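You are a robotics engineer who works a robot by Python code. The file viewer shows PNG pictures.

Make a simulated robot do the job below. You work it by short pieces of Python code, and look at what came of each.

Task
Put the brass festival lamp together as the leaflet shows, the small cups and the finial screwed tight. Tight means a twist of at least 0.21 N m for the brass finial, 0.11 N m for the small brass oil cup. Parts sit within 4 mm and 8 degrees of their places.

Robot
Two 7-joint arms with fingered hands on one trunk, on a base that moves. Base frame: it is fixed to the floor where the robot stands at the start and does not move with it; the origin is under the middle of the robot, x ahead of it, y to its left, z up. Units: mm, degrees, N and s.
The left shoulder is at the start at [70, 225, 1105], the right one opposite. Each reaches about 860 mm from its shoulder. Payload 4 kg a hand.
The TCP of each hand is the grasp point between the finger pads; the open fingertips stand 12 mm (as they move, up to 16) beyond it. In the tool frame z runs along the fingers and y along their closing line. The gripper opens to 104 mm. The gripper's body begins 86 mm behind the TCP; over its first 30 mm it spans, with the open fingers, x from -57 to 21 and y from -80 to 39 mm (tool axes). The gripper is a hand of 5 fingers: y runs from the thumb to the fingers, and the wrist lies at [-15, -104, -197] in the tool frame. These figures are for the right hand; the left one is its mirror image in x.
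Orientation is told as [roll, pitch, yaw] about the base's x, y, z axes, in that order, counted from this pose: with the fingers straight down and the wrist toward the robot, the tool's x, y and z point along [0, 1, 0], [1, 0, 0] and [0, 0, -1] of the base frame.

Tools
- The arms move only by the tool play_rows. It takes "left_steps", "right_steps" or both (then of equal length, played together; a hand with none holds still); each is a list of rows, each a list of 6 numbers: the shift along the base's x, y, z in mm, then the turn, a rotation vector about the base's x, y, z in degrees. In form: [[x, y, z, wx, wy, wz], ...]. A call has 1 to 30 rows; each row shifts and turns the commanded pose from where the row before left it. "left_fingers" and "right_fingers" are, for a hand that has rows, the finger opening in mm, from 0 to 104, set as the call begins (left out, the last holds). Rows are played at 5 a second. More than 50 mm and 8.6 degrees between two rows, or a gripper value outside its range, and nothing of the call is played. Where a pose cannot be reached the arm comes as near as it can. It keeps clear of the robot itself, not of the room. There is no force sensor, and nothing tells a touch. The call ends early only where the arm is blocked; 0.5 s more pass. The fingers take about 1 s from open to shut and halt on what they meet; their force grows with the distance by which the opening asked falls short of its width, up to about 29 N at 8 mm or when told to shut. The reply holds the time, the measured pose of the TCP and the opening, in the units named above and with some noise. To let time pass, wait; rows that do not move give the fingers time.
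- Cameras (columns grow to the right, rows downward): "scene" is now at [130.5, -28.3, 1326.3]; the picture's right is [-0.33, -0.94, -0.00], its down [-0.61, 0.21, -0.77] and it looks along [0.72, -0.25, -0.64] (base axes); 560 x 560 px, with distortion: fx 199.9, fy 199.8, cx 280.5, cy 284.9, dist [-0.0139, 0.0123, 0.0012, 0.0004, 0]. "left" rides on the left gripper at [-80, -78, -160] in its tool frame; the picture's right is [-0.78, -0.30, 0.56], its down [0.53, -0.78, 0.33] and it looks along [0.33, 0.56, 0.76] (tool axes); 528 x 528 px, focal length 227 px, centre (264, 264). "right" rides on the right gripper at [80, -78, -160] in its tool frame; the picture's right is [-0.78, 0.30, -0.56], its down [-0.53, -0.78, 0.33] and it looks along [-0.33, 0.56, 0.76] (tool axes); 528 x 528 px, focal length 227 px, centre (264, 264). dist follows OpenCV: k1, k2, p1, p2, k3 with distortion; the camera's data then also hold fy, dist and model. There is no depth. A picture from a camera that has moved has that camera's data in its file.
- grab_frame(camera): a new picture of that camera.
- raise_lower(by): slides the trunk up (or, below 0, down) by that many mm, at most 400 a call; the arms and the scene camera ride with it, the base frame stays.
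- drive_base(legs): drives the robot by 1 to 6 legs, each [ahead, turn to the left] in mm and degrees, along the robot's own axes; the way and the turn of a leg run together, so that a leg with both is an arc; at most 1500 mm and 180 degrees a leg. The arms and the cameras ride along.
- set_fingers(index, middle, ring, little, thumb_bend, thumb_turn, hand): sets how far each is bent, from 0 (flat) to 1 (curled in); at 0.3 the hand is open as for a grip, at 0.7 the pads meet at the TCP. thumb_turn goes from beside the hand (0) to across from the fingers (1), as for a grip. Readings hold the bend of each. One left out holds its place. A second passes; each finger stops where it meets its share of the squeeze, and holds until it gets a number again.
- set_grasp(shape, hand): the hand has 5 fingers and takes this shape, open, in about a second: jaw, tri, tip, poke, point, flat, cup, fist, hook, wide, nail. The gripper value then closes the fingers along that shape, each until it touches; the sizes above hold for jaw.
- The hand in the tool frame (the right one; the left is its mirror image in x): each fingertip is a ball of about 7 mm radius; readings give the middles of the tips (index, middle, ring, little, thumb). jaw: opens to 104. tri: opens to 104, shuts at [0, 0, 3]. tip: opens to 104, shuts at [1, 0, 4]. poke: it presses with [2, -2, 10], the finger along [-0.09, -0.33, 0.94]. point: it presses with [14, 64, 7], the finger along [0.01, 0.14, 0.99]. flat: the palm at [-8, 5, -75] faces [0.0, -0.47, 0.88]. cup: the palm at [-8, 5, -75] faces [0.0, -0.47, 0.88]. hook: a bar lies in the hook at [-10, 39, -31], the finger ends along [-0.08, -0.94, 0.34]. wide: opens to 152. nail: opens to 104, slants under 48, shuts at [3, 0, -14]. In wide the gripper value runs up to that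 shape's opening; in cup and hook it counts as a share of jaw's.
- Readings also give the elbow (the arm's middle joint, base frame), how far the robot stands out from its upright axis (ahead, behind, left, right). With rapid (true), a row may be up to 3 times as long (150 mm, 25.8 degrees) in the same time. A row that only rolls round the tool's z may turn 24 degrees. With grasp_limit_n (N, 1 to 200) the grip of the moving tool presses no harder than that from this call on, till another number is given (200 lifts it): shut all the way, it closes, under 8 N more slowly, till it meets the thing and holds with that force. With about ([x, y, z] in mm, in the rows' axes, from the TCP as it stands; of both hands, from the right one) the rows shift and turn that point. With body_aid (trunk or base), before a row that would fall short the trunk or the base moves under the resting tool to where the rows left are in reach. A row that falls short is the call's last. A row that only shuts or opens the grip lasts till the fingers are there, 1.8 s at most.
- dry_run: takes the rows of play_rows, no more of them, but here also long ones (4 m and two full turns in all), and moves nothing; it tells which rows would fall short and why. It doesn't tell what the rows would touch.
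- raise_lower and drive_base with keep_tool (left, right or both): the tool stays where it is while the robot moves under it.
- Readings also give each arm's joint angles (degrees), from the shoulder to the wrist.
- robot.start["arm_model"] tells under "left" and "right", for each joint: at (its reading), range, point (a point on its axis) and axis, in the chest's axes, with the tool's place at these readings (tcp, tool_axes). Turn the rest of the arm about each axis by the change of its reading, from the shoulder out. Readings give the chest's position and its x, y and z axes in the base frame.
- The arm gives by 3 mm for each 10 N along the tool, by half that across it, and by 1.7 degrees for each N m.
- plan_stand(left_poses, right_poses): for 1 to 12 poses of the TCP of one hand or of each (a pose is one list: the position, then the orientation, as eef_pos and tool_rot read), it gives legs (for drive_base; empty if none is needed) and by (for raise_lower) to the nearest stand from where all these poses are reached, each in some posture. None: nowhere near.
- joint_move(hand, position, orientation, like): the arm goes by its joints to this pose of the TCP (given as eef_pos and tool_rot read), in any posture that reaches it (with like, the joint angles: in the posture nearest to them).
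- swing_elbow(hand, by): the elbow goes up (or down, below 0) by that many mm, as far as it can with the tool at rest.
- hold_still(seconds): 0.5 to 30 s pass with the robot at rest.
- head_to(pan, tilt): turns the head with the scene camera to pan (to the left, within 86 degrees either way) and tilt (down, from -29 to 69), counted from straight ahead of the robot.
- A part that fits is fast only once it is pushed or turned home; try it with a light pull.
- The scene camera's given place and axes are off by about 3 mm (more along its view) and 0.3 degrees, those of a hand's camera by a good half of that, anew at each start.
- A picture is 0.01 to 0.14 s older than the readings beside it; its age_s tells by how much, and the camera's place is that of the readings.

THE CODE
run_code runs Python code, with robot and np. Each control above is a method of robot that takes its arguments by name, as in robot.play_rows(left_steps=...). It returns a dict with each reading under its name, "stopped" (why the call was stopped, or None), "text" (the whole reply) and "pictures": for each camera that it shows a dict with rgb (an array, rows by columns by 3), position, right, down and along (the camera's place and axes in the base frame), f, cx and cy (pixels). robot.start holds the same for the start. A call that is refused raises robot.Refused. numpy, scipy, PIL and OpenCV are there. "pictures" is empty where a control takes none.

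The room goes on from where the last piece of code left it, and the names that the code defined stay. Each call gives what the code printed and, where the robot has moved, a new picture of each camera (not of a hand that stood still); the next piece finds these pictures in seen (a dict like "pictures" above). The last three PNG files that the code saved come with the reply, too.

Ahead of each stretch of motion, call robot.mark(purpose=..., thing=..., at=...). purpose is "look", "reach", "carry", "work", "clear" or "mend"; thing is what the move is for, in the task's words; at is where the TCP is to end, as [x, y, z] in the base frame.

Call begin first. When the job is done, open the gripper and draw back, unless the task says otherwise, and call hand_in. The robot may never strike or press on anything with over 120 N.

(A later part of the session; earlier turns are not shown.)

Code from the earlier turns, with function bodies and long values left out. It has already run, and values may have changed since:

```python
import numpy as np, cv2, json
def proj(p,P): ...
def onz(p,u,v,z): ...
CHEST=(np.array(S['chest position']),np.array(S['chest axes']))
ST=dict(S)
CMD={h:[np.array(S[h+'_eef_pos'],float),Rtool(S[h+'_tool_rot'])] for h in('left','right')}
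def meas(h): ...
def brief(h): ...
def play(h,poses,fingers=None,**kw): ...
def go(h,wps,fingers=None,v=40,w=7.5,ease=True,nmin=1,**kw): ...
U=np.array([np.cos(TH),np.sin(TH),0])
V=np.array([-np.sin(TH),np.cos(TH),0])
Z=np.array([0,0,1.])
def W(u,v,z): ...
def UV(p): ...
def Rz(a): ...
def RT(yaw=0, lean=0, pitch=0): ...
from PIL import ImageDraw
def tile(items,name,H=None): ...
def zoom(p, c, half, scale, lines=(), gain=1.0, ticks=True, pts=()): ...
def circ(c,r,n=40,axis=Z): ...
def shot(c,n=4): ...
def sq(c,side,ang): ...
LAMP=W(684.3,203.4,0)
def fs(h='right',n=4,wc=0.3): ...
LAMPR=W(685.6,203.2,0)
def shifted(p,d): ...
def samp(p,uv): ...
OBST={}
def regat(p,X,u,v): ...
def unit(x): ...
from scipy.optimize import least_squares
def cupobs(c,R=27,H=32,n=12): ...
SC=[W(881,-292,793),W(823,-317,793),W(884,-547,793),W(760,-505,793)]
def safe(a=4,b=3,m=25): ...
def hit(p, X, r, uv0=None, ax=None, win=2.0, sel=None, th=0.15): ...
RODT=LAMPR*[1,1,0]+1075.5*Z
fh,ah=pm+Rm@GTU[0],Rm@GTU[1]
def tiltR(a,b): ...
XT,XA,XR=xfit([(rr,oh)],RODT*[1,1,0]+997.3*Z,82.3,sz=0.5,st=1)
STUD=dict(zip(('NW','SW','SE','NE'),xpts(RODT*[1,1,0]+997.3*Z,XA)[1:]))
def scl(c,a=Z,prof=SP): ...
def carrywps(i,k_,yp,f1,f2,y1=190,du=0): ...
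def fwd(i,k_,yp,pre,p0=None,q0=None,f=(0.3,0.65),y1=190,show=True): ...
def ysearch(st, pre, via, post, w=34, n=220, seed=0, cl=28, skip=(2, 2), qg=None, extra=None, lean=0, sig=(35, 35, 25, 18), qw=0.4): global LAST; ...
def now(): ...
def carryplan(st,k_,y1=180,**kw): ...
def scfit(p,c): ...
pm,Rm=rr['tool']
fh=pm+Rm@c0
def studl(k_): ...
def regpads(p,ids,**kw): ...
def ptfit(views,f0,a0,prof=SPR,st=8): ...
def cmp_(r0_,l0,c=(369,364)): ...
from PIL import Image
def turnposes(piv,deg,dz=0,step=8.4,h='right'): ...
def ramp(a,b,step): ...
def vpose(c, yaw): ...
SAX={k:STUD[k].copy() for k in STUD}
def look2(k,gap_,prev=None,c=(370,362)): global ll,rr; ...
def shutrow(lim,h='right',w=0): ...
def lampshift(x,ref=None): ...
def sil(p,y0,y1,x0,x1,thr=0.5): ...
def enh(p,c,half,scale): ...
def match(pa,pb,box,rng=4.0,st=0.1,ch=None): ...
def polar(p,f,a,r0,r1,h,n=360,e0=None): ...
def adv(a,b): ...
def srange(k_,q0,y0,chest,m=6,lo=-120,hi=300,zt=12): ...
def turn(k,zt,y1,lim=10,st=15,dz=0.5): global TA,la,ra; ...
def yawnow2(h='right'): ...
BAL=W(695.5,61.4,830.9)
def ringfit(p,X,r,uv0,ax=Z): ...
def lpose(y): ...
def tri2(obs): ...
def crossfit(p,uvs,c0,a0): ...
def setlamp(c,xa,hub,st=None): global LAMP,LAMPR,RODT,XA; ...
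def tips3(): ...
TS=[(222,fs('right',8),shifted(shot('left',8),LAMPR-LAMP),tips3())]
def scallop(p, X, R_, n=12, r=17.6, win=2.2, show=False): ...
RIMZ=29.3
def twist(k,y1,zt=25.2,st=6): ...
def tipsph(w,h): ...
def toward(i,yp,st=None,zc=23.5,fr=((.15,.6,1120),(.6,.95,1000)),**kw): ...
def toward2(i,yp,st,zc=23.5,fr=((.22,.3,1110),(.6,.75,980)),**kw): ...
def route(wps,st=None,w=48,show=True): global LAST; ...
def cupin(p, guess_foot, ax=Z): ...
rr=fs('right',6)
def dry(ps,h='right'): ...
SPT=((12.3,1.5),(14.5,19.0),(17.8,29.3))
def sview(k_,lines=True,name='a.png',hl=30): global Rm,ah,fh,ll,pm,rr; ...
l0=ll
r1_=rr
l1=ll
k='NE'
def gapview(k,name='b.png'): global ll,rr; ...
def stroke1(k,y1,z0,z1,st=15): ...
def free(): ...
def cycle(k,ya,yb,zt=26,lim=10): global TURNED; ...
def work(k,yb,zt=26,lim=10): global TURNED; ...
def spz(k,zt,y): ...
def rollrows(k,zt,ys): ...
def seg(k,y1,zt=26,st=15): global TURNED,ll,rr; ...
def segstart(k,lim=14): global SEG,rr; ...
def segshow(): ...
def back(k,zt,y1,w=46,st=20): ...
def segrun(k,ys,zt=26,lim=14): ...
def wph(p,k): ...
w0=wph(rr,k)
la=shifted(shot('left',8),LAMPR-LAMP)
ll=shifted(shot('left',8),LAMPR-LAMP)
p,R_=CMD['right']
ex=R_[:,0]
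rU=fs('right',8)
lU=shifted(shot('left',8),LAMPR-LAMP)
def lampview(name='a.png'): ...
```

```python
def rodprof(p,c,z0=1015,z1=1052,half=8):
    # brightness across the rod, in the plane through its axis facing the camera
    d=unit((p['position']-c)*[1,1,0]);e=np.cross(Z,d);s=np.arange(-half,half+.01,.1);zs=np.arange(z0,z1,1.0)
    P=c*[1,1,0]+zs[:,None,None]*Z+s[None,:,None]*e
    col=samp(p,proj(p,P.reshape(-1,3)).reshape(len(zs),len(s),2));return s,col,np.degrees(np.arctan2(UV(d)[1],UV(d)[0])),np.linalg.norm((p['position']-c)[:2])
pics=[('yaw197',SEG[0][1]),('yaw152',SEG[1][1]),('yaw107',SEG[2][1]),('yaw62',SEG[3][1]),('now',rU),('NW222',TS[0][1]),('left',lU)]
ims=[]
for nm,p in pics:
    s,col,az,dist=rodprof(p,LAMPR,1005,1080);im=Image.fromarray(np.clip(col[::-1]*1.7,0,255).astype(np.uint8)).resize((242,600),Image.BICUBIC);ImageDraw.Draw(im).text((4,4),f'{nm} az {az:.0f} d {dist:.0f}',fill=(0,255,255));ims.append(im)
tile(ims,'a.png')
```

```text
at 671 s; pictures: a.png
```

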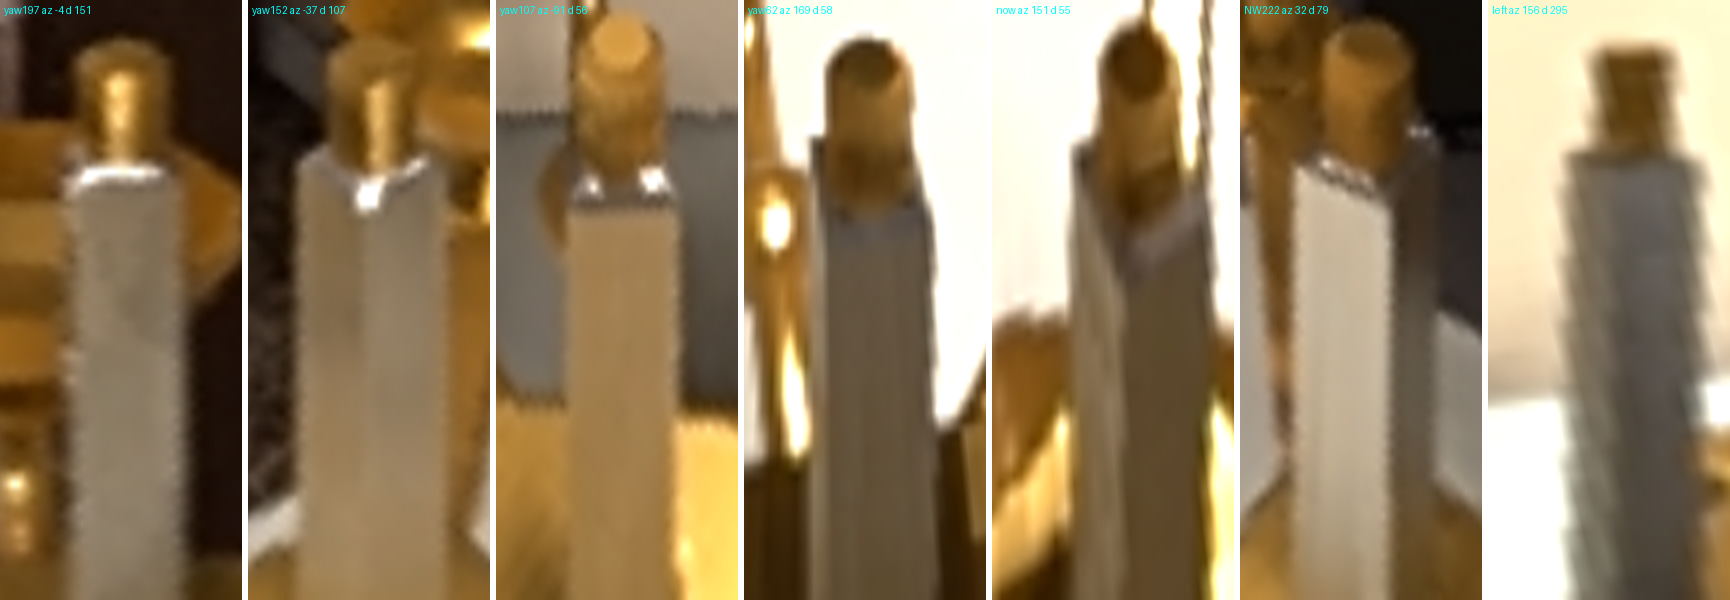

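```python
ANG={'NW':45,'SW':135,'SE':225,'NE':315}
def crossfit2(views,a0,c0=None,tilt=True):
    # views: (picture,{stud:(uv or None)}); pads, or the rims of cups that are on
    c0=LAMPR if c0 is None else c0
    def pos(y,k,h):return c0+y[0]*U+y[1]*V+(990.3+y[5])*Z+tiltR(*y[3:5])@(Rz(a0+y[2]+ANG[k]-11.8)@np.array([66.5,0,0])+h*Z)
    H=lambda k:(RIMZ,17.8) if 'on'+k in OBST else (0,9.3)
    y=np.zeros(6);obs=[]
    for it in range(2):
        obs=[(p,k,hit(p,pos(y,k,H(k)[0]),H(k)[1],uv0=uv if it==0 else None,ax=tiltR(*y[3:5])@Z,win=2.5 if it==0 else 2)) for p,d in views for k,uv in d.items()]
        o=least_squares(lambda y:np.r_[np.concatenate([proj(p,pos(y,k,H(k)[0]))-q for p,k,q in obs]),y[3:5]*.15,y[5]*.4],y,loss='soft_l1');y=o.x
    print('res',o.fun[:-3].round(1),'shift',y[:2].round(1),'ang',round(a0+y[2],1),'tilt',y[3:5].round(1),'dz',round(y[5],1));return {k:pos(y,k,0) for k in ANG},a0+y[2],y
lUc=regat(lU,BAL,*hit(lU,BAL,11,win=2.5))
St,Xa,y_=crossfit2([(rU,{'NE':(207,302),'SE':(231,398),'SW':(122,480)}),(lUc,{'NE':(343,312),'SE':(404,331),'SW':(459,381)})],99)
print({k:UV(v) for k,v in St.items()})
ln=[(circ(s,9.3,20),1) for s in St.values()]+[(circ(s+9.7*Z,2.5,20),1) for s in St.values()]+[circ(St[k_]+RIMZ*(tiltR(*y_[3:5])@Z),17.8,30) for k_ in('NW','NE')]
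tile([zoom(rU,(150,395),(110,110),4.3,gain=1.4,lines=ln),zoom(lUc,(400,345),(75,65),6.5,gain=1.3,lines=ln)],'a.png')
```

```text
res [ 0.9 -1.7  1.2 -0.5 -0.2  0.6 -0.1  0.5 -0.   0.5  0.2  1.1] shift [-1.3 -0.6] ang 98.8 tilt [ 0.5 -0.1] dz 0.2
{'NW': array([629.3, 258.4, 991.1]), 'SW': array([643.7, 165.4, 990.8]), 'SE': array([736.6, 179.8, 990. ]), 'NE': array([722.3, 272.7, 990.2])}
at 671 s; pictures: a.png
```

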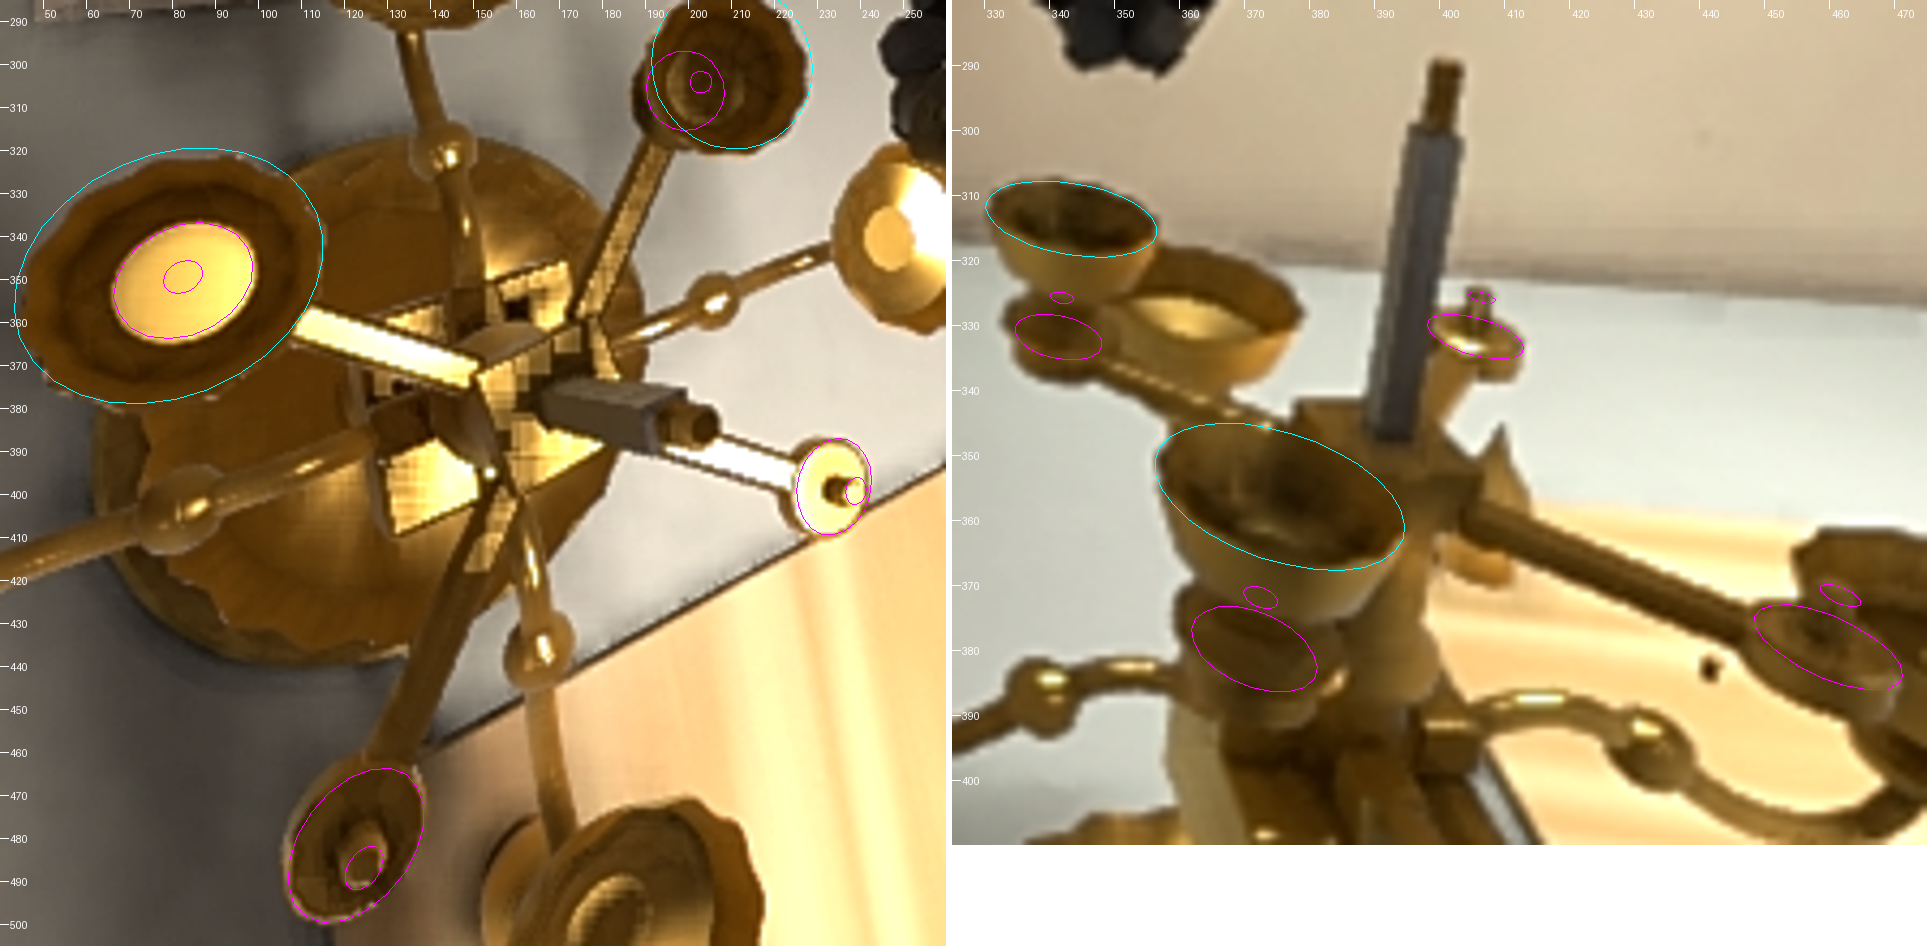

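```python
def setcross(St,Xa):
    global XA
    for k_ in St:
        STUD[k_]=St[k_].copy();SAX[k_]=St[k_]*[1,1,0]+990.3*Z
        if 'on'+k_ in OBST:OBST['on'+k_]=cupobs(STUD[k_],18,29,10)
    a=np.array(OBST['cross']);a[:,:3]=LAMPR+(a[:,:3]-LAMPR)@Rz(Xa-XA).T;OBST['cross']=list(a);XA=Xa
setcross(St,Xa)
a=CMD['right'][0];print(UV(a))
for i,yp in ((0,-60),(0,-75),(0,60),(0,75),(2,-50),(2,-30)):
    b_=SC[i]+24.5*Z
    wps=[vpose(W(800,190,1095),50+(yp-50)*.15),vpose(W(830,0,1020),50+(yp-50)*.5),vpose(b_+85*Z+W(-5,20,0),yp+(50-yp)*.05),vpose(b_+45*Z,yp),vpose(b_,yp)]
    ps_,o_=route(wps,show=False);print(i,yp,len(ps_),o_[-1][0].round(),o_[-1][1][3].round(),round(o_[-1][2],1),'j6max',max(t[0][5] for t in o_).round(),LAST[2][0].min());dry(ps_)
```

```text
[ 747.8  253.4 1052.5]
0 -60 18 [  54.   69. -104.   79.   43.  -61.  134.] [ 672. -347. 1248.] 0.0 j6max -61.0 3.0
every row is in reach
0 -75 18 [  53.   65. -100.   74.   52.  -68.  139.] [ 680. -332. 1237.] 0.0 j6max -66.0 3.0
every row is in reach
0 60 18 [  33.   74.  -85.   55.  163.  -36. -106.] [ 638. -382. 1241.] 39.7 j6max -22.0 3.0
every row is in reach
0 75 18 [  37.   69.  -88.   44.  163.  -50. -115.] [ 651. -362. 1225.] 22.5 j6max -28.0 3.0
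every row is in reach
2 -50 24 [  46.   73. -123.   43.   78.  -12.   96.] [ 647. -376. 1248.] 0.1 j6max -12.0 3.0
every row is in reach
2 -30 24 [  48.   72. -140.   40.   76.    8.   93.] [ 650. -372. 1244.] 0.2 j6max 8.0 3.0
every row is in reach
at 671 s; pictures: scene
```

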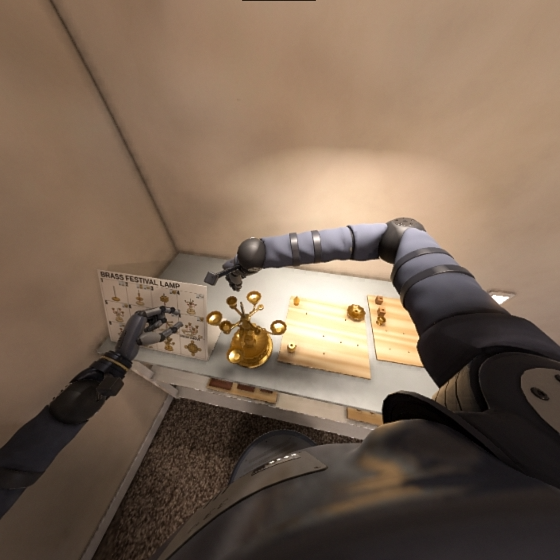

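```python
i,yp=0,-60;b_=SC[i]+24.5*Z
wps=[vpose(W(800,190,1095),50+(yp-50)*.15),vpose(W(835,0,1020),50+(yp-50)*.5),vpose(b_+90*Z+W(-5,20,0),yp+5),vpose(b_+45*Z,yp)+(25,)]
ps_,o_=route(wps)
if safe(1,3,25) and dry(ps_):
    robot.mark(purpose='reach',thing='small brass oil cup',at=b_.round().tolist())
    play('right',ps_,48);brief('right')
    rO=fs('right',6);Xc,t_=cupin(rO,SC[i]);print(UV(Xc),'rim in tool',t_)
    tile([zoom(rO,SC[i]+15*Z,(70,70),7,gain=1.4,lines=scl(Xc,Z,SPT))],'a.png')
```

```text
[ 759.  240. 1062.] 46 [ 83.  36. -94. 105.  49. -65.  66.] [ 747. -151. 1295.] 0.0
[ 808.  146. 1078.] 25 [ 84.  48. -93. 112.  47. -76.  80.] [ 741. -219. 1306.] 0.0
[ 828.   36. 1034.] 2 [ 78.  60. -95. 118.  40. -82.  97.] [ 718. -288. 1293.] 0.0
[848. -74. 989.] -19 [ 72.  70. -97. 117.  36. -82. 110.] [ 686. -342. 1290.] 0.0
[ 867. -184.  943.] -39 [ 66.  77. -99. 108.  37. -77. 121.] [ 660. -375. 1293.] 0.0
[ 884. -278.  893.] -56 [  61.   78. -101.   94.   42.  -70.  128.] [ 654. -380. 1286.] 0.0
[ 888. -293.  861.] -60 [  58.   74. -102.   87.   43.  -67.  132.] [ 662. -368. 1272.] 0.2
[[ 34.  64.  90.  89.  99. 111. 119. 136. 156. 180. 151. 127. 109. 100.  82.  63.  42.  32.]
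 [176. 202. 223. 226. 232. 240. 250. 255. 254. 257. 262. 270. 281. 294. 290. 271. 250. 240.]] max joint step 7.0
safe
every row is in reach
right t 675.5 pos [810.7, -466.7, 864.8] rot [-0.1, -0.2, -71.8] w 47.1 q [56.3, 74.3, -99.5, 87.0, 43.2, -67.6, 130.7] err [1.4 1.3 4. ] [-0.2  0.  -0. ] stopped None
[ 888.2 -292.5  791.3] rim in tool [-0.6  0.2 42.6]
at 675 s; pictures: scene, right, a.png
```

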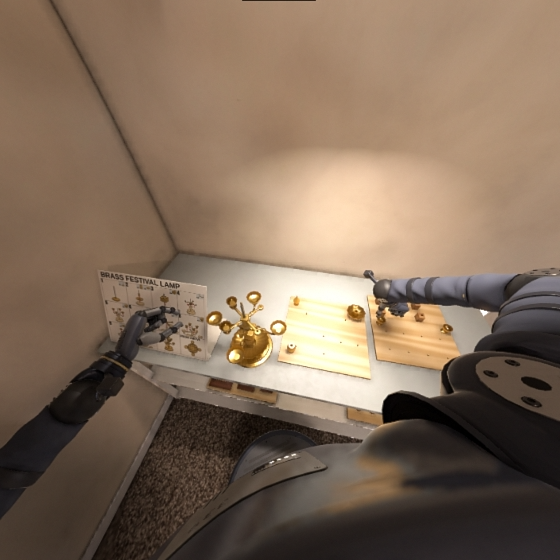

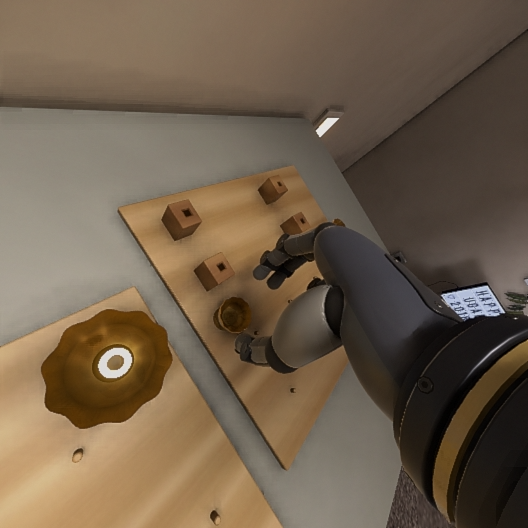

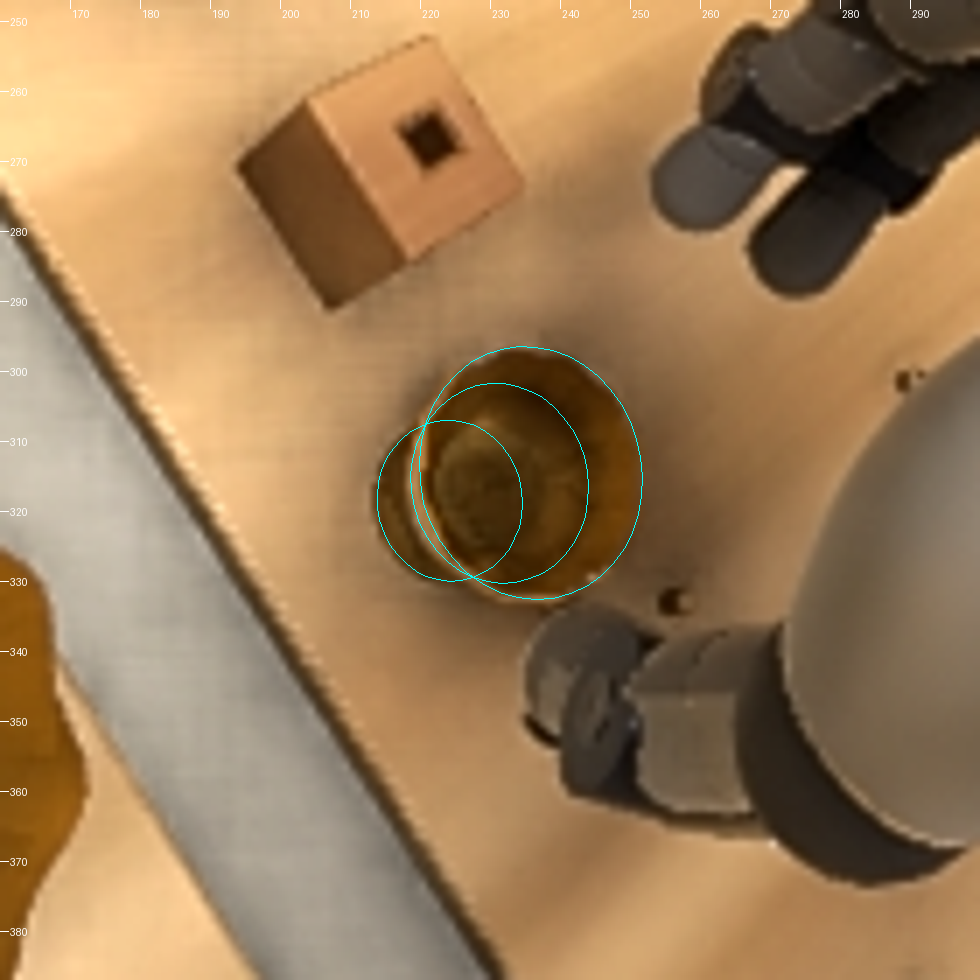

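```python
rO=fs('right',6,wc=0);Xc,t_=cupin(rO,SC[i]);print(UV(Xc),t_)
bc=[onz(rO,*q,822) for q in((235,273.5),(218.3,284))];c=Xc+24.5*Z;R_=RT(yp,0);print([ (R_.T@(b-c)).round() for b in bc])
e=meas('right')[0]-CMD['right'][0]
go('right',[vpose(c-e*[.7,.7,.5]+12*Z,yp),vpose(c-e*[.7,.7,.5],yp)+(8,)],v=17,ease=False)
rO=fs('right',6,wc=0);Xc,t_=cupin(rO,SC[i]);print(UV(Xc),'rim in tool',t_)
if abs(t_[0])<2.2 and abs(t_[1])<3 and abs(t_[2]+4.8)<2:
    shutrow(10);brief('right');print(tips3().tolist())
    r_pick=fs('right',6,wc=0);Xc,t_=cupin(r_pick,SC[i]);print('rim in tool',t_)
    tile([zoom(rO,(258,305),(45,45),10,gain=1.5,lines=scl(Xc,Z,SPT)),zoom(r_pick,(258,305),(45,45),10,gain=1.5,lines=scl(Xc,Z,SPT))],'a.png')
```

```text
[ 888.4 -292.8  791.3] [-1.   0.6 43.6]
[array([20., 38., -6.]), array([31., 17., -6.])]
right t 676.7 pos [809.6, -469.0, 815.8] rot [-0.1, -0.2, -71.8] w 47.1 q [54.5, 68.6, -104.1, 79.3, 42.9, -61.9, 134.3] err [0.9 0.2 2. ] [-0.2  0.  -0. ] stopped None
[ 887.6 -293.   791.3] rim in tool [-0.2 -0.8 -4.6]
right t 678.0 pos [809.9, -469.3, 815.9] rot [-0.1, -0.2, -71.8] w 26.8 q [54.5, 68.6, -104.1, 79.2, 43.0, -61.8, 134.2] err [ 1.2 -0.1  2.1] [-0.2  0.  -0. ] stopped None
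[[9.6, 19.4, 4.0], [-9.4, 18.3, 3.8], [-0.6, -23.0, 3.4]]
rim in tool [-0.5 -1.4 -4.5]
at 678 s; pictures: scene, right, a.png
```

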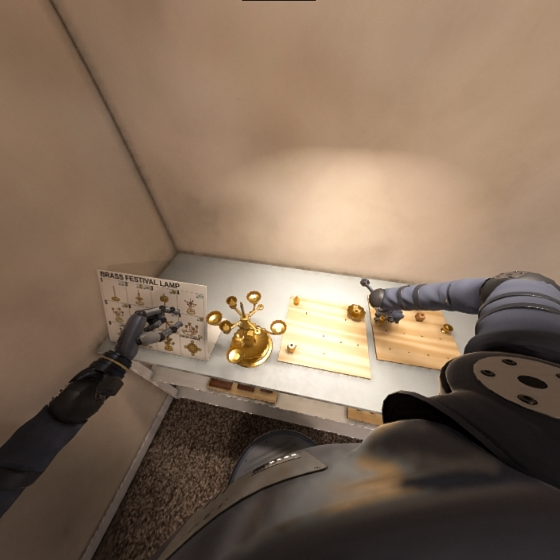

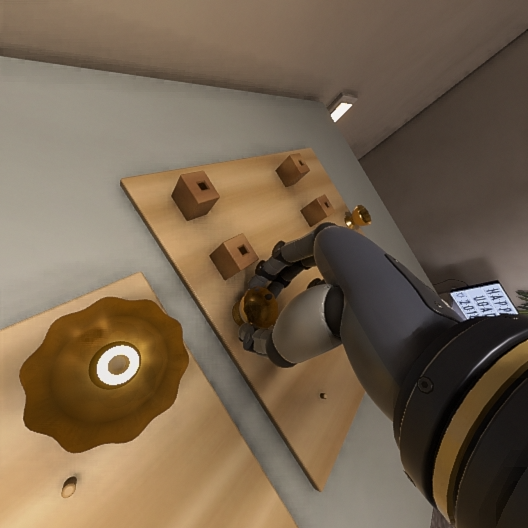

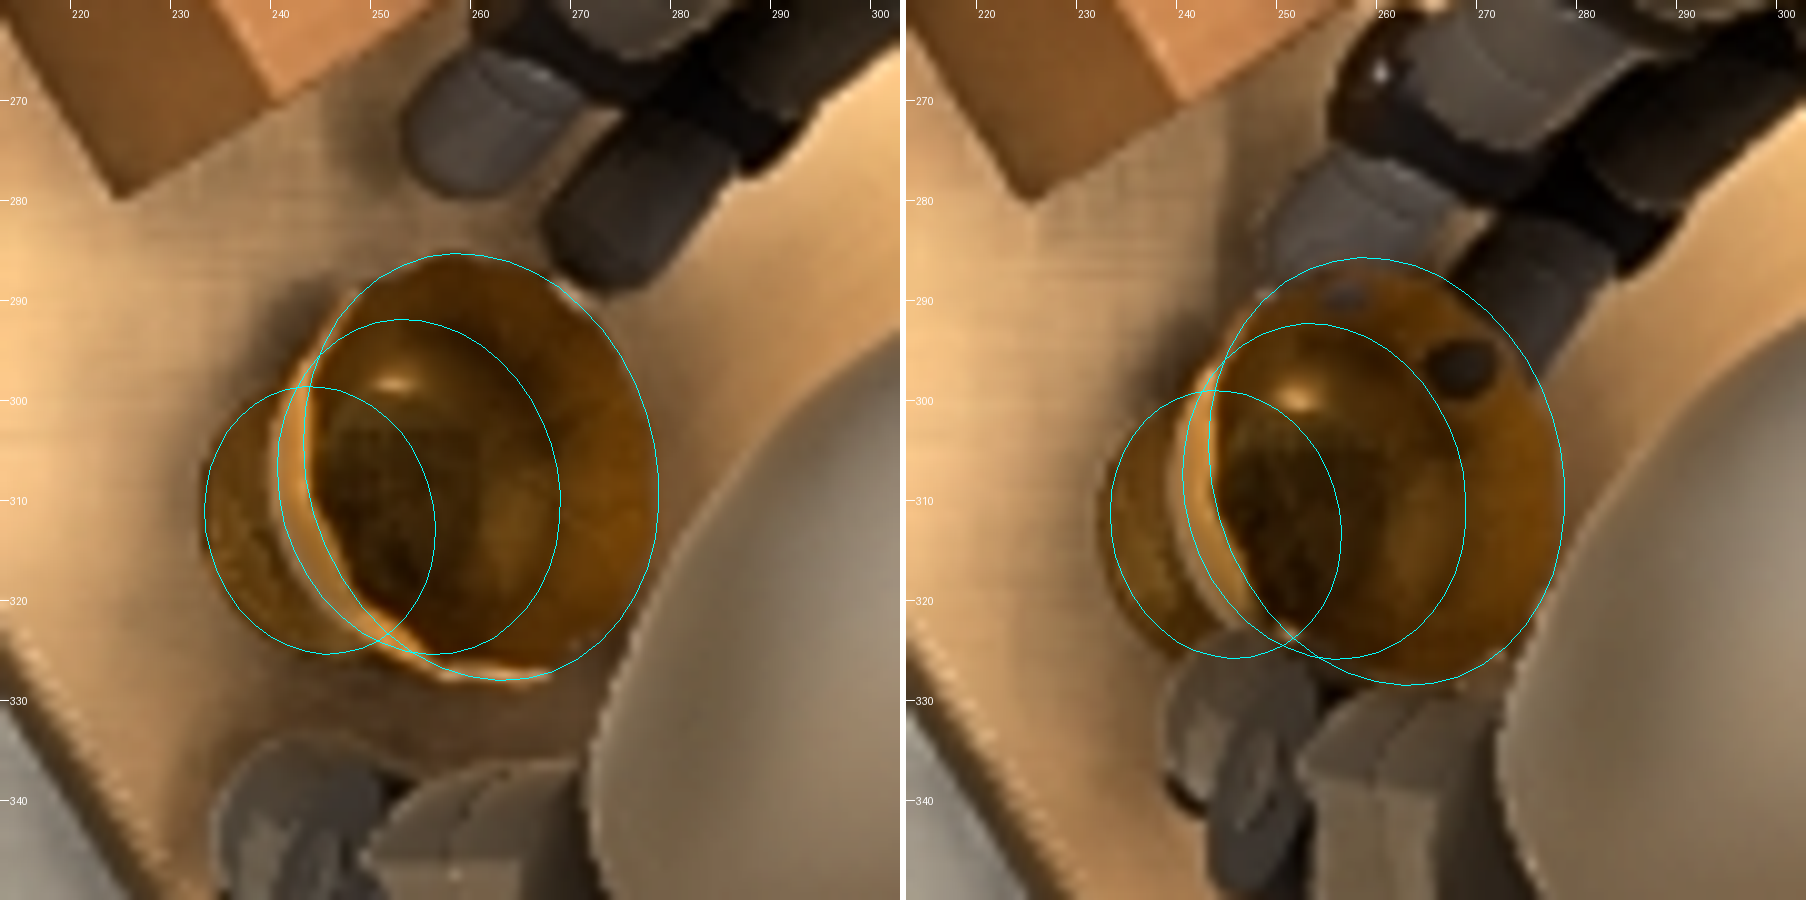

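```python
OBST.pop('sc0',None);GS=(np.array([0.2,-1.7,26.0]),np.array([0,0,-1.]))
k='SE';ya=172;a=CMD['right'][0];b_=STUD[k]+(26+9.7+6)*Z-RT(ya,0)@(GS[0]*[1,1,0])
wps=[vpose(a+40*Z,-60)+(20,),vpose(W(870,-230,930),-25),vpose(W(830,-40,1010),50),vpose(W(775,125,1085),128),vpose(b_+W(6,-8,45),160),vpose(b_+15*Z,ya-2),vpose(b_,ya)+(12,)]
ps_,o_=route(wps,w=30)
s=srange(k,o_[-1][0],ya-2,CHEST,zt=26);print(min(s),max(s),max(v[0][5] for v in s.values()))
if safe(3,4,25) and dry(ps_) and max(t[0][5] for t in o_)<-25:
    robot.mark(purpose='carry',thing='small brass oil cup',at=(STUD[k]+29*Z).round().tolist())
    play('right',ps_);brief('right');print(ST['right_elbow'])
    sview(k,hl=24);sview(k,False,'b.png',hl=24)
```

```text
[ 888. -294.  824.] -60 [  55.   70. -104.   81.   43.  -62.  134.] [ 670. -351. 1253.] 0.1
[ 881. -271.  881.] -48 [  60.   78. -103.   95.   37.  -65.  125.] [ 651. -381. 1285.] 0.0
[ 869. -224.  932.] -23 [  65.   86. -102.  109.   30.  -59.  108.] [ 625. -408. 1310.] 0.0
[ 856. -161.  959.] 2 [  67.   88. -101.  115.   30.  -50.   88.] [ 620. -412. 1315.] 0.0
[842. -98. 985.] 27 [ 71.  87. -99. 117.  40. -41.  61.] [ 626. -408. 1315.] 0.0
[ 829.  -36. 1012.] 52 [ 76.  82. -97. 115.  63. -36.  25.] [ 646. -390. 1312.] 0.0
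[ 811.   17. 1036.] 77 [ 80.  75. -96. 110.  90. -40. -13.] [ 673. -360. 1311.] 0.0
[ 794.   69. 1060.] 102 [ 82.  65. -92. 102. 108. -51. -42.] [ 706. -311. 1308.] 0.0
[ 776.  122. 1084.] 126 [ 83.  52. -89.  91. 118. -66. -63.] [ 735. -241. 1306.] 0.0
[ 750.  159. 1079.] 151 [ 83.  39. -88.  81. 122. -79. -82.] [ 746. -170. 1298.] 0.0
[ 735.  180. 1038.] 171 [  80.   29.  -90.   71.  120.  -88. -100.] [ 742. -112. 1279.] 0.0
[ 735.  180. 1032.] 172 [  79.   29.  -90.   70.  120.  -88. -101.] [ 741. -110. 1276.] 0.0
[[  8.  20.  36.  55.  78.  94. 103. 109. 118. 129. 143. 159. 178. 194. 183. 166. 150. 137. 126. 118. 112. 105.  96.  90.  87.  80.  64.  49.  35.  21.  17.  18.]
 [207. 225. 245. 265. 286. 306. 323. 325. 324. 325. 325. 325. 325. 324. 323. 322. 322. 321. 320. 319. 318. 317. 312. 302. 292. 278. 263. 248. 234. 208. 194. 190.]] max joint step 13.0
-10 225 -37.307630773230166
safe
every row is in reach
right t 685.4 pos [759.7, 29.6, 1033.9] rot [0.1, -0.5, 160.1] w 25.8 q [79.1, 27.6, -89.6, 68.6, 119.7, -88.4, -100.8] err [3.4 3.5 2.2] [ 0.1  0.5 -0.1] stopped None
[703.0, -253.8, 1278.8]
foot-pad (model) [ 1.3  2.1 17.6] [[9.6, 17.7, 2.5], [-8.7, 17.7, 2.8], [0.4, -22.2, 2.1]] t 685.4
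foot-pad (model) [ 1.3  2.1 17.6] [[9.6, 17.7, 2.5], [-8.7, 17.7, 2.8], [0.4, -22.2, 2.1]] t 685.4
at 685 s; pictures: scene, right, a.png, b.png
```

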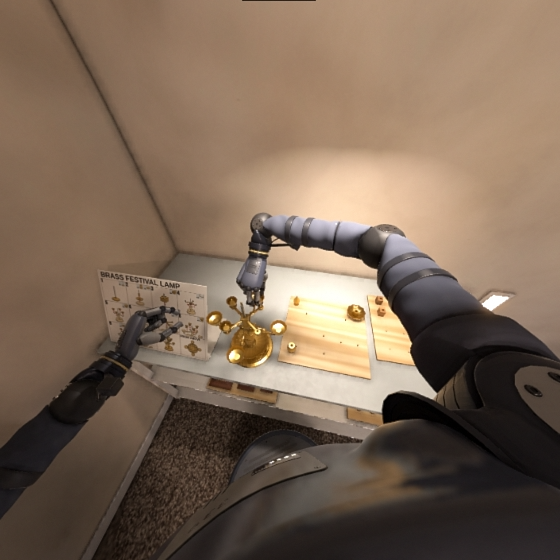

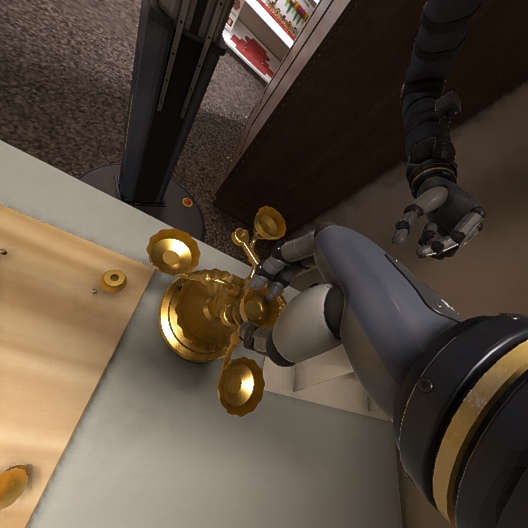

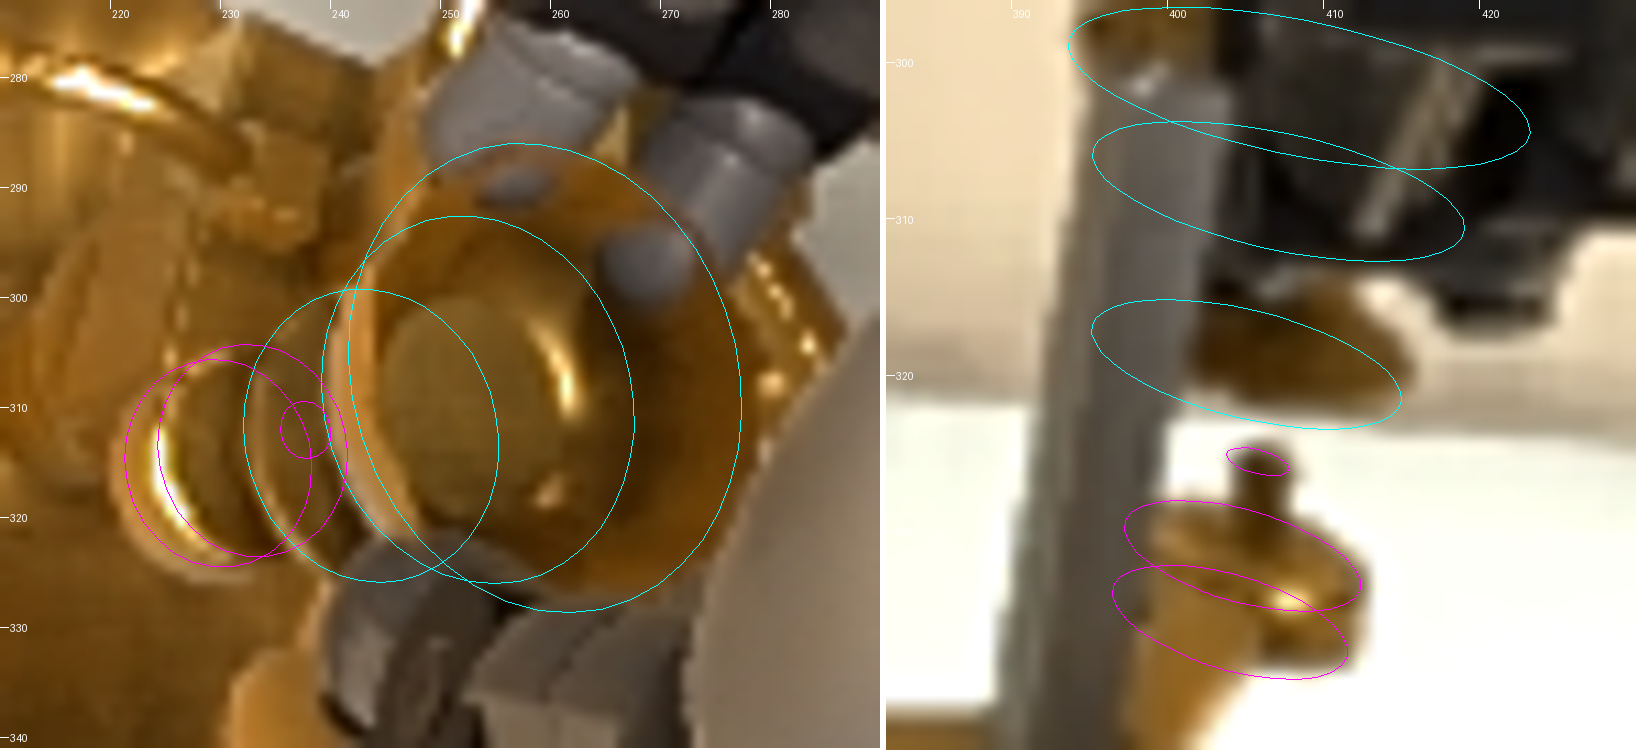

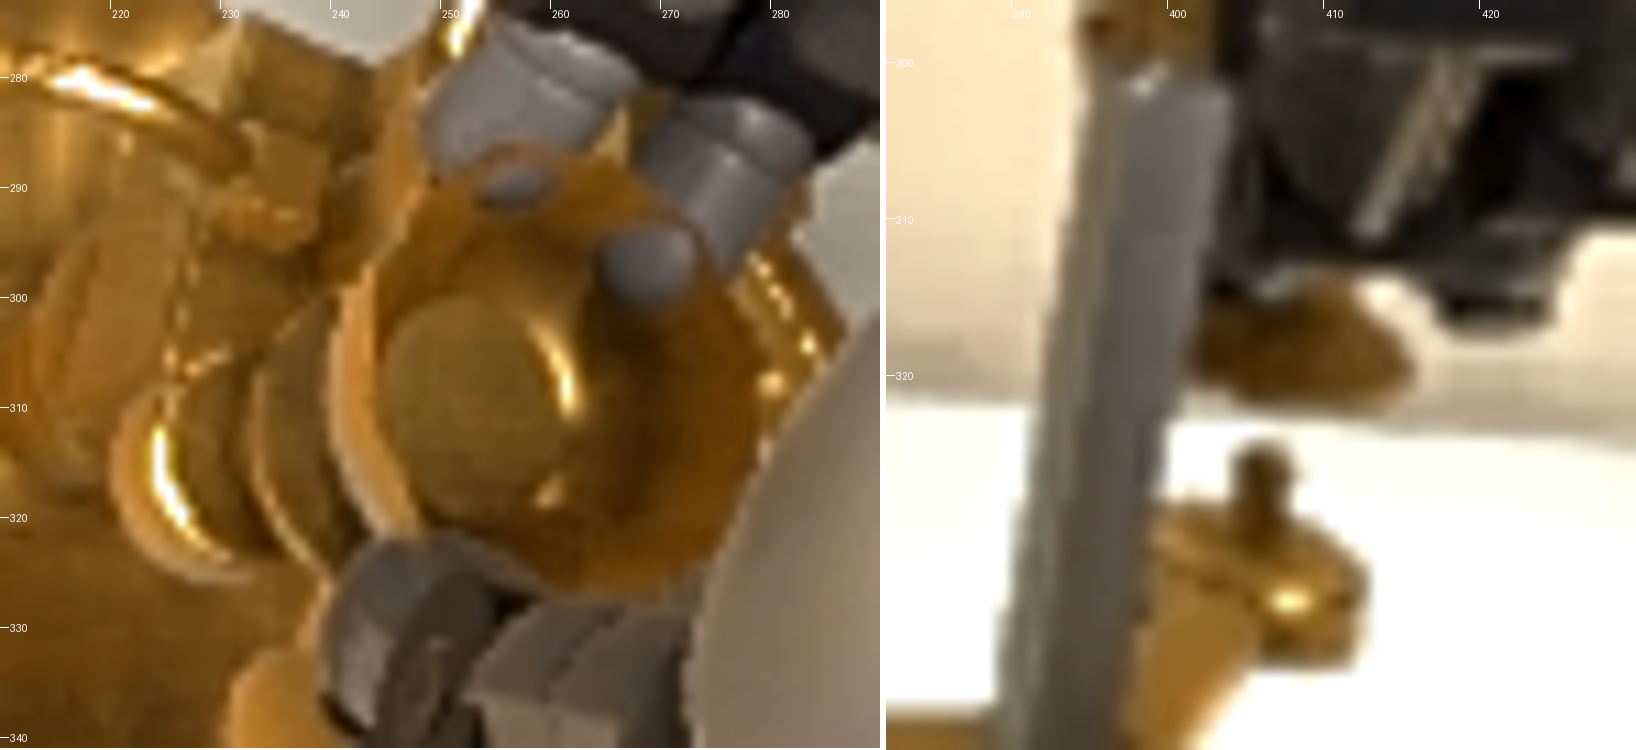

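```python
GS=(np.array([-0.2,-1.3,24.8]),np.array([0,0,-1.]))
def sview(k_,lines=True,name='a.png',hl=24):
    global rr,ll,pm,Rm,fh,ah
    rr=fs('right',6,wc=0);ll=shifted(shot('left',8),LAMPR-LAMP);pm,Rm=rr['tool'];fh,ah=pm+Rm@GS[0],Rm@GS[1];print('foot-pad (model)',UV(fh-STUD[k_]),tips3().tolist(),'t',ST['t'])
    ln=scl(fh,ah,((12.8,1.5),)+SPT[1:])+studl(k_) if lines else []
    tile([zoom(rr,(250,307),(40,34),11,gain=1.7,lines=ln),zoom(ll,(fh+STUD[k_])/2+6*Z,(hl,hl),750/2/hl,gain=1.5,lines=ln)],name)
p,R_=CMD['right']
go('right',[(p+0.6*U-2.4*V-6*Z,R_)],v=2.5,ease=False)
sview(k,hl=22);sview(k,False,'b.png',hl=22)
```

```text
right t 686.3 pos [757.5, 26.5, 1026.6] rot [0.0, -0.5, 160.0] w 25.8 q [78.3, 27.8, -89.7, 68.6, 119.2, -87.9, -101.4] err [1.1 2.9 0.9] [ 0.2  0.5 -0.2] stopped None
foot-pad (model) [ 1.   0.4 12.2] [[9.6, 17.7, 2.5], [-8.7, 17.7, 2.8], [0.4, -22.2, 2.1]] t 686.3
foot-pad (model) [ 1.   0.4 12.2] [[9.6, 17.7, 2.5], [-8.7, 17.7, 2.8], [0.4, -22.2, 2.1]] t 686.3
at 686 s; pictures: scene, right, a.png, b.png
```

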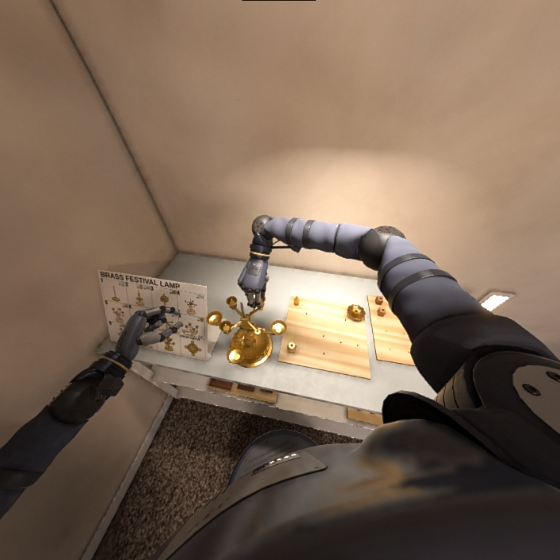

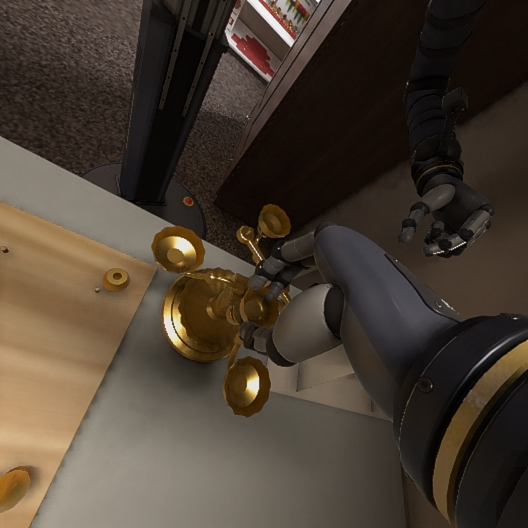

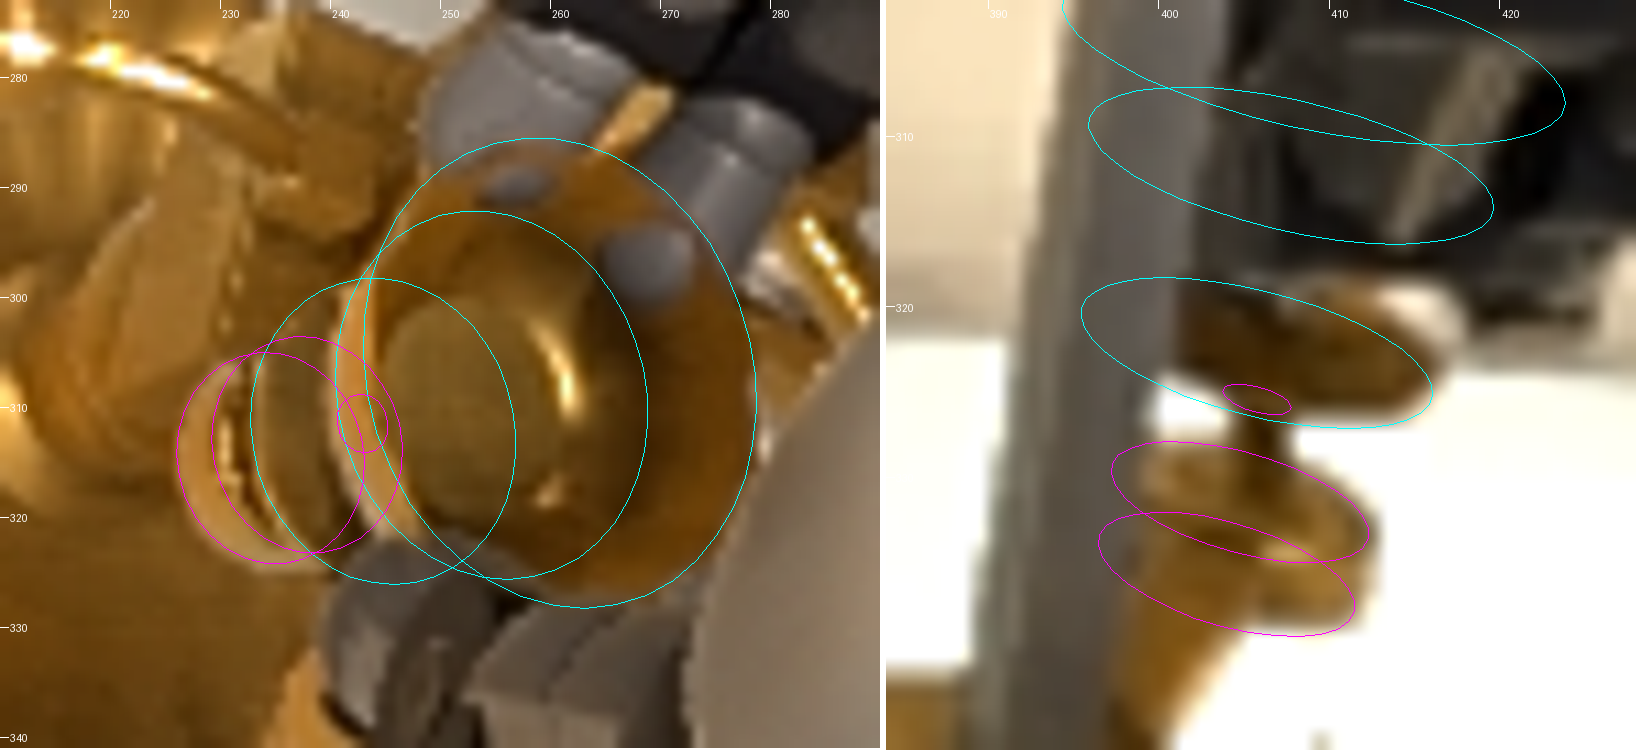

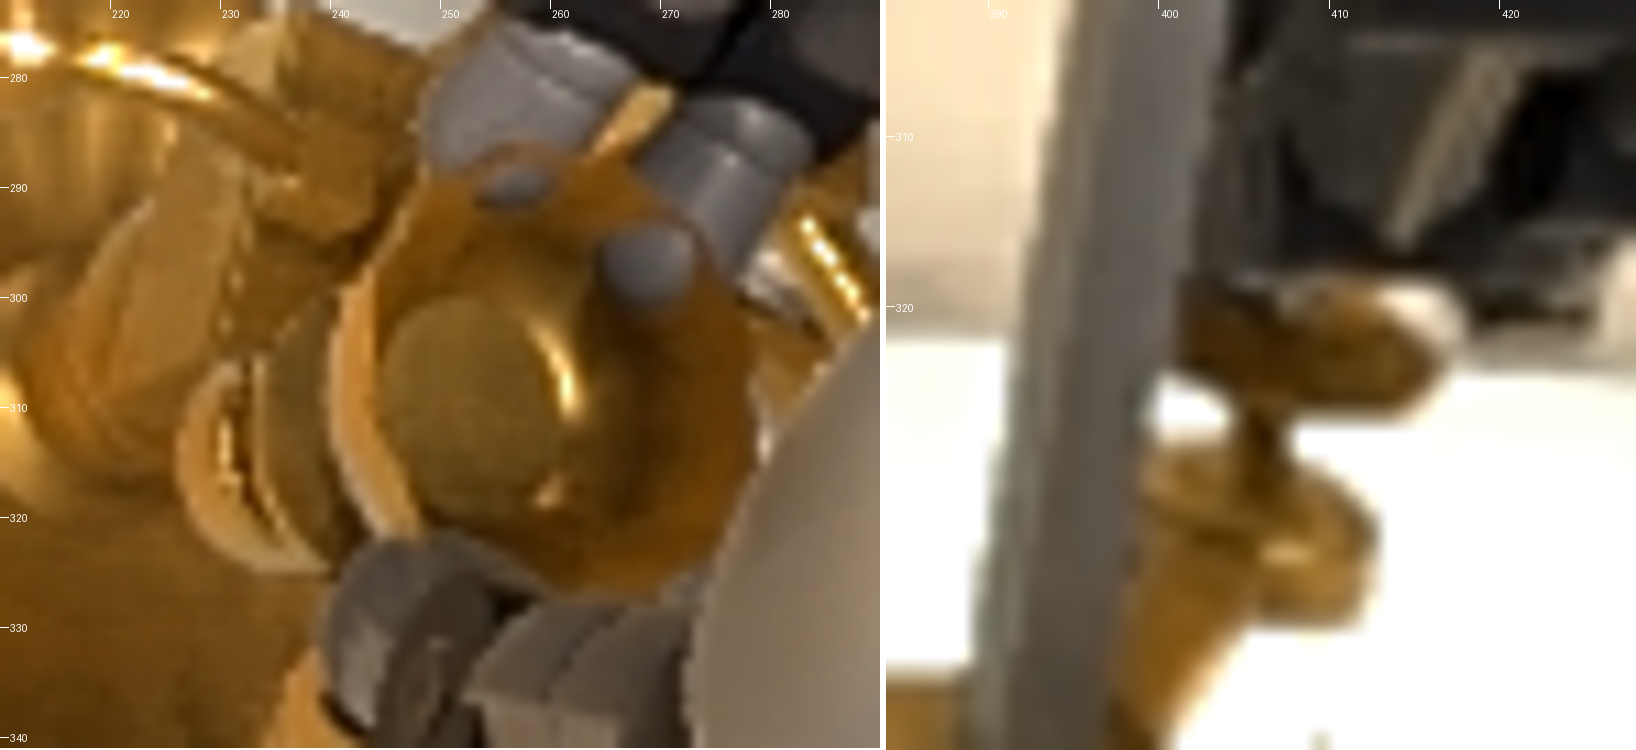

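```python
r0_=rr;l0=ll
PB={'SE':(405,330,416,341),'SW':(446,374,473,392),'NE':(331,330,349,341)}
def insert(k,d1,d2):
    global rr,ll,r1_,l1
    p,R_=CMD['right'];go('right',[(p-d1*Z,R_)],v=2.2,ease=False)
    rr=fs('right',6,wc=0);ll=shifted(shot('left',8),LAMPR-LAMP)
    ih=match(r0_,rr,(246,290,276,320),3);pd={k_:match(l0,ll,b,3) for k_,b in PB.items()};print('in-hand',ih,pd);r1_,l1=rr,ll
    if np.linalg.norm(ih[0])>1.3 or pd[k][0][1]>0.9:print('blocked');return False
    go('right',[(p-(d1+d2)*Z,R_)],v=1.5,ease=False);sview(k,hl=22)
    print('in-hand',match(r1_,rr,(246,290,276,320),3),{k_:match(l1,ll,b,3) for k_,b in PB.items()});return True
insert(k,6.5,4.0)
tile([zoom(l1,(408,326),(20,22),14,gain=1.6),zoom(ll,(408,326),(20,22),14,gain=1.6),zoom(rr,(252,307),(32,25),12,gain=1.9)],'b.png')
```

```text
right t 687.4 pos [758.8, 27.8, 1021.1] rot [0.0, -0.5, 160.0] w 25.8 q [77.7, 27.6, -89.7, 68.1, 118.8, -87.6, -101.8] err [2.4 4.2 1.9] [ 0.2  0.5 -0.2] stopped None
in-hand ([0.06, -0.06], 0.979) {'SE': ([-0.06, 0.0], 0.966), 'SW': ([-0.06, 0.06], 0.987), 'NE': ([0.0, 0.06], 0.99)}
right t 688.6 pos [759.1, 27.1, 1017.4] rot [-0.1, -0.3, 160.0] w 25.6 q [77.4, 27.5, -89.7, 67.9, 118.6, -87.4, -102.1] err [2.7 3.5 2.2] [ 0.2  0.2 -0.2] stopped None
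foot-pad (model) [1.6 2.2 2.8] [[9.5, 17.5, 4.8], [-8.7, 17.7, 2.8], [0.4, -22.2, 2.1]] t 688.6
in-hand ([0.0, -0.56], 0.978) {'SE': ([0.12, 0.19], 0.895), 'SW': ([0.06, -0.19], 0.981), 'NE': ([-0.19, 0.06], 0.996)}
at 689 s; pictures: scene, right, a.png, b.png
```

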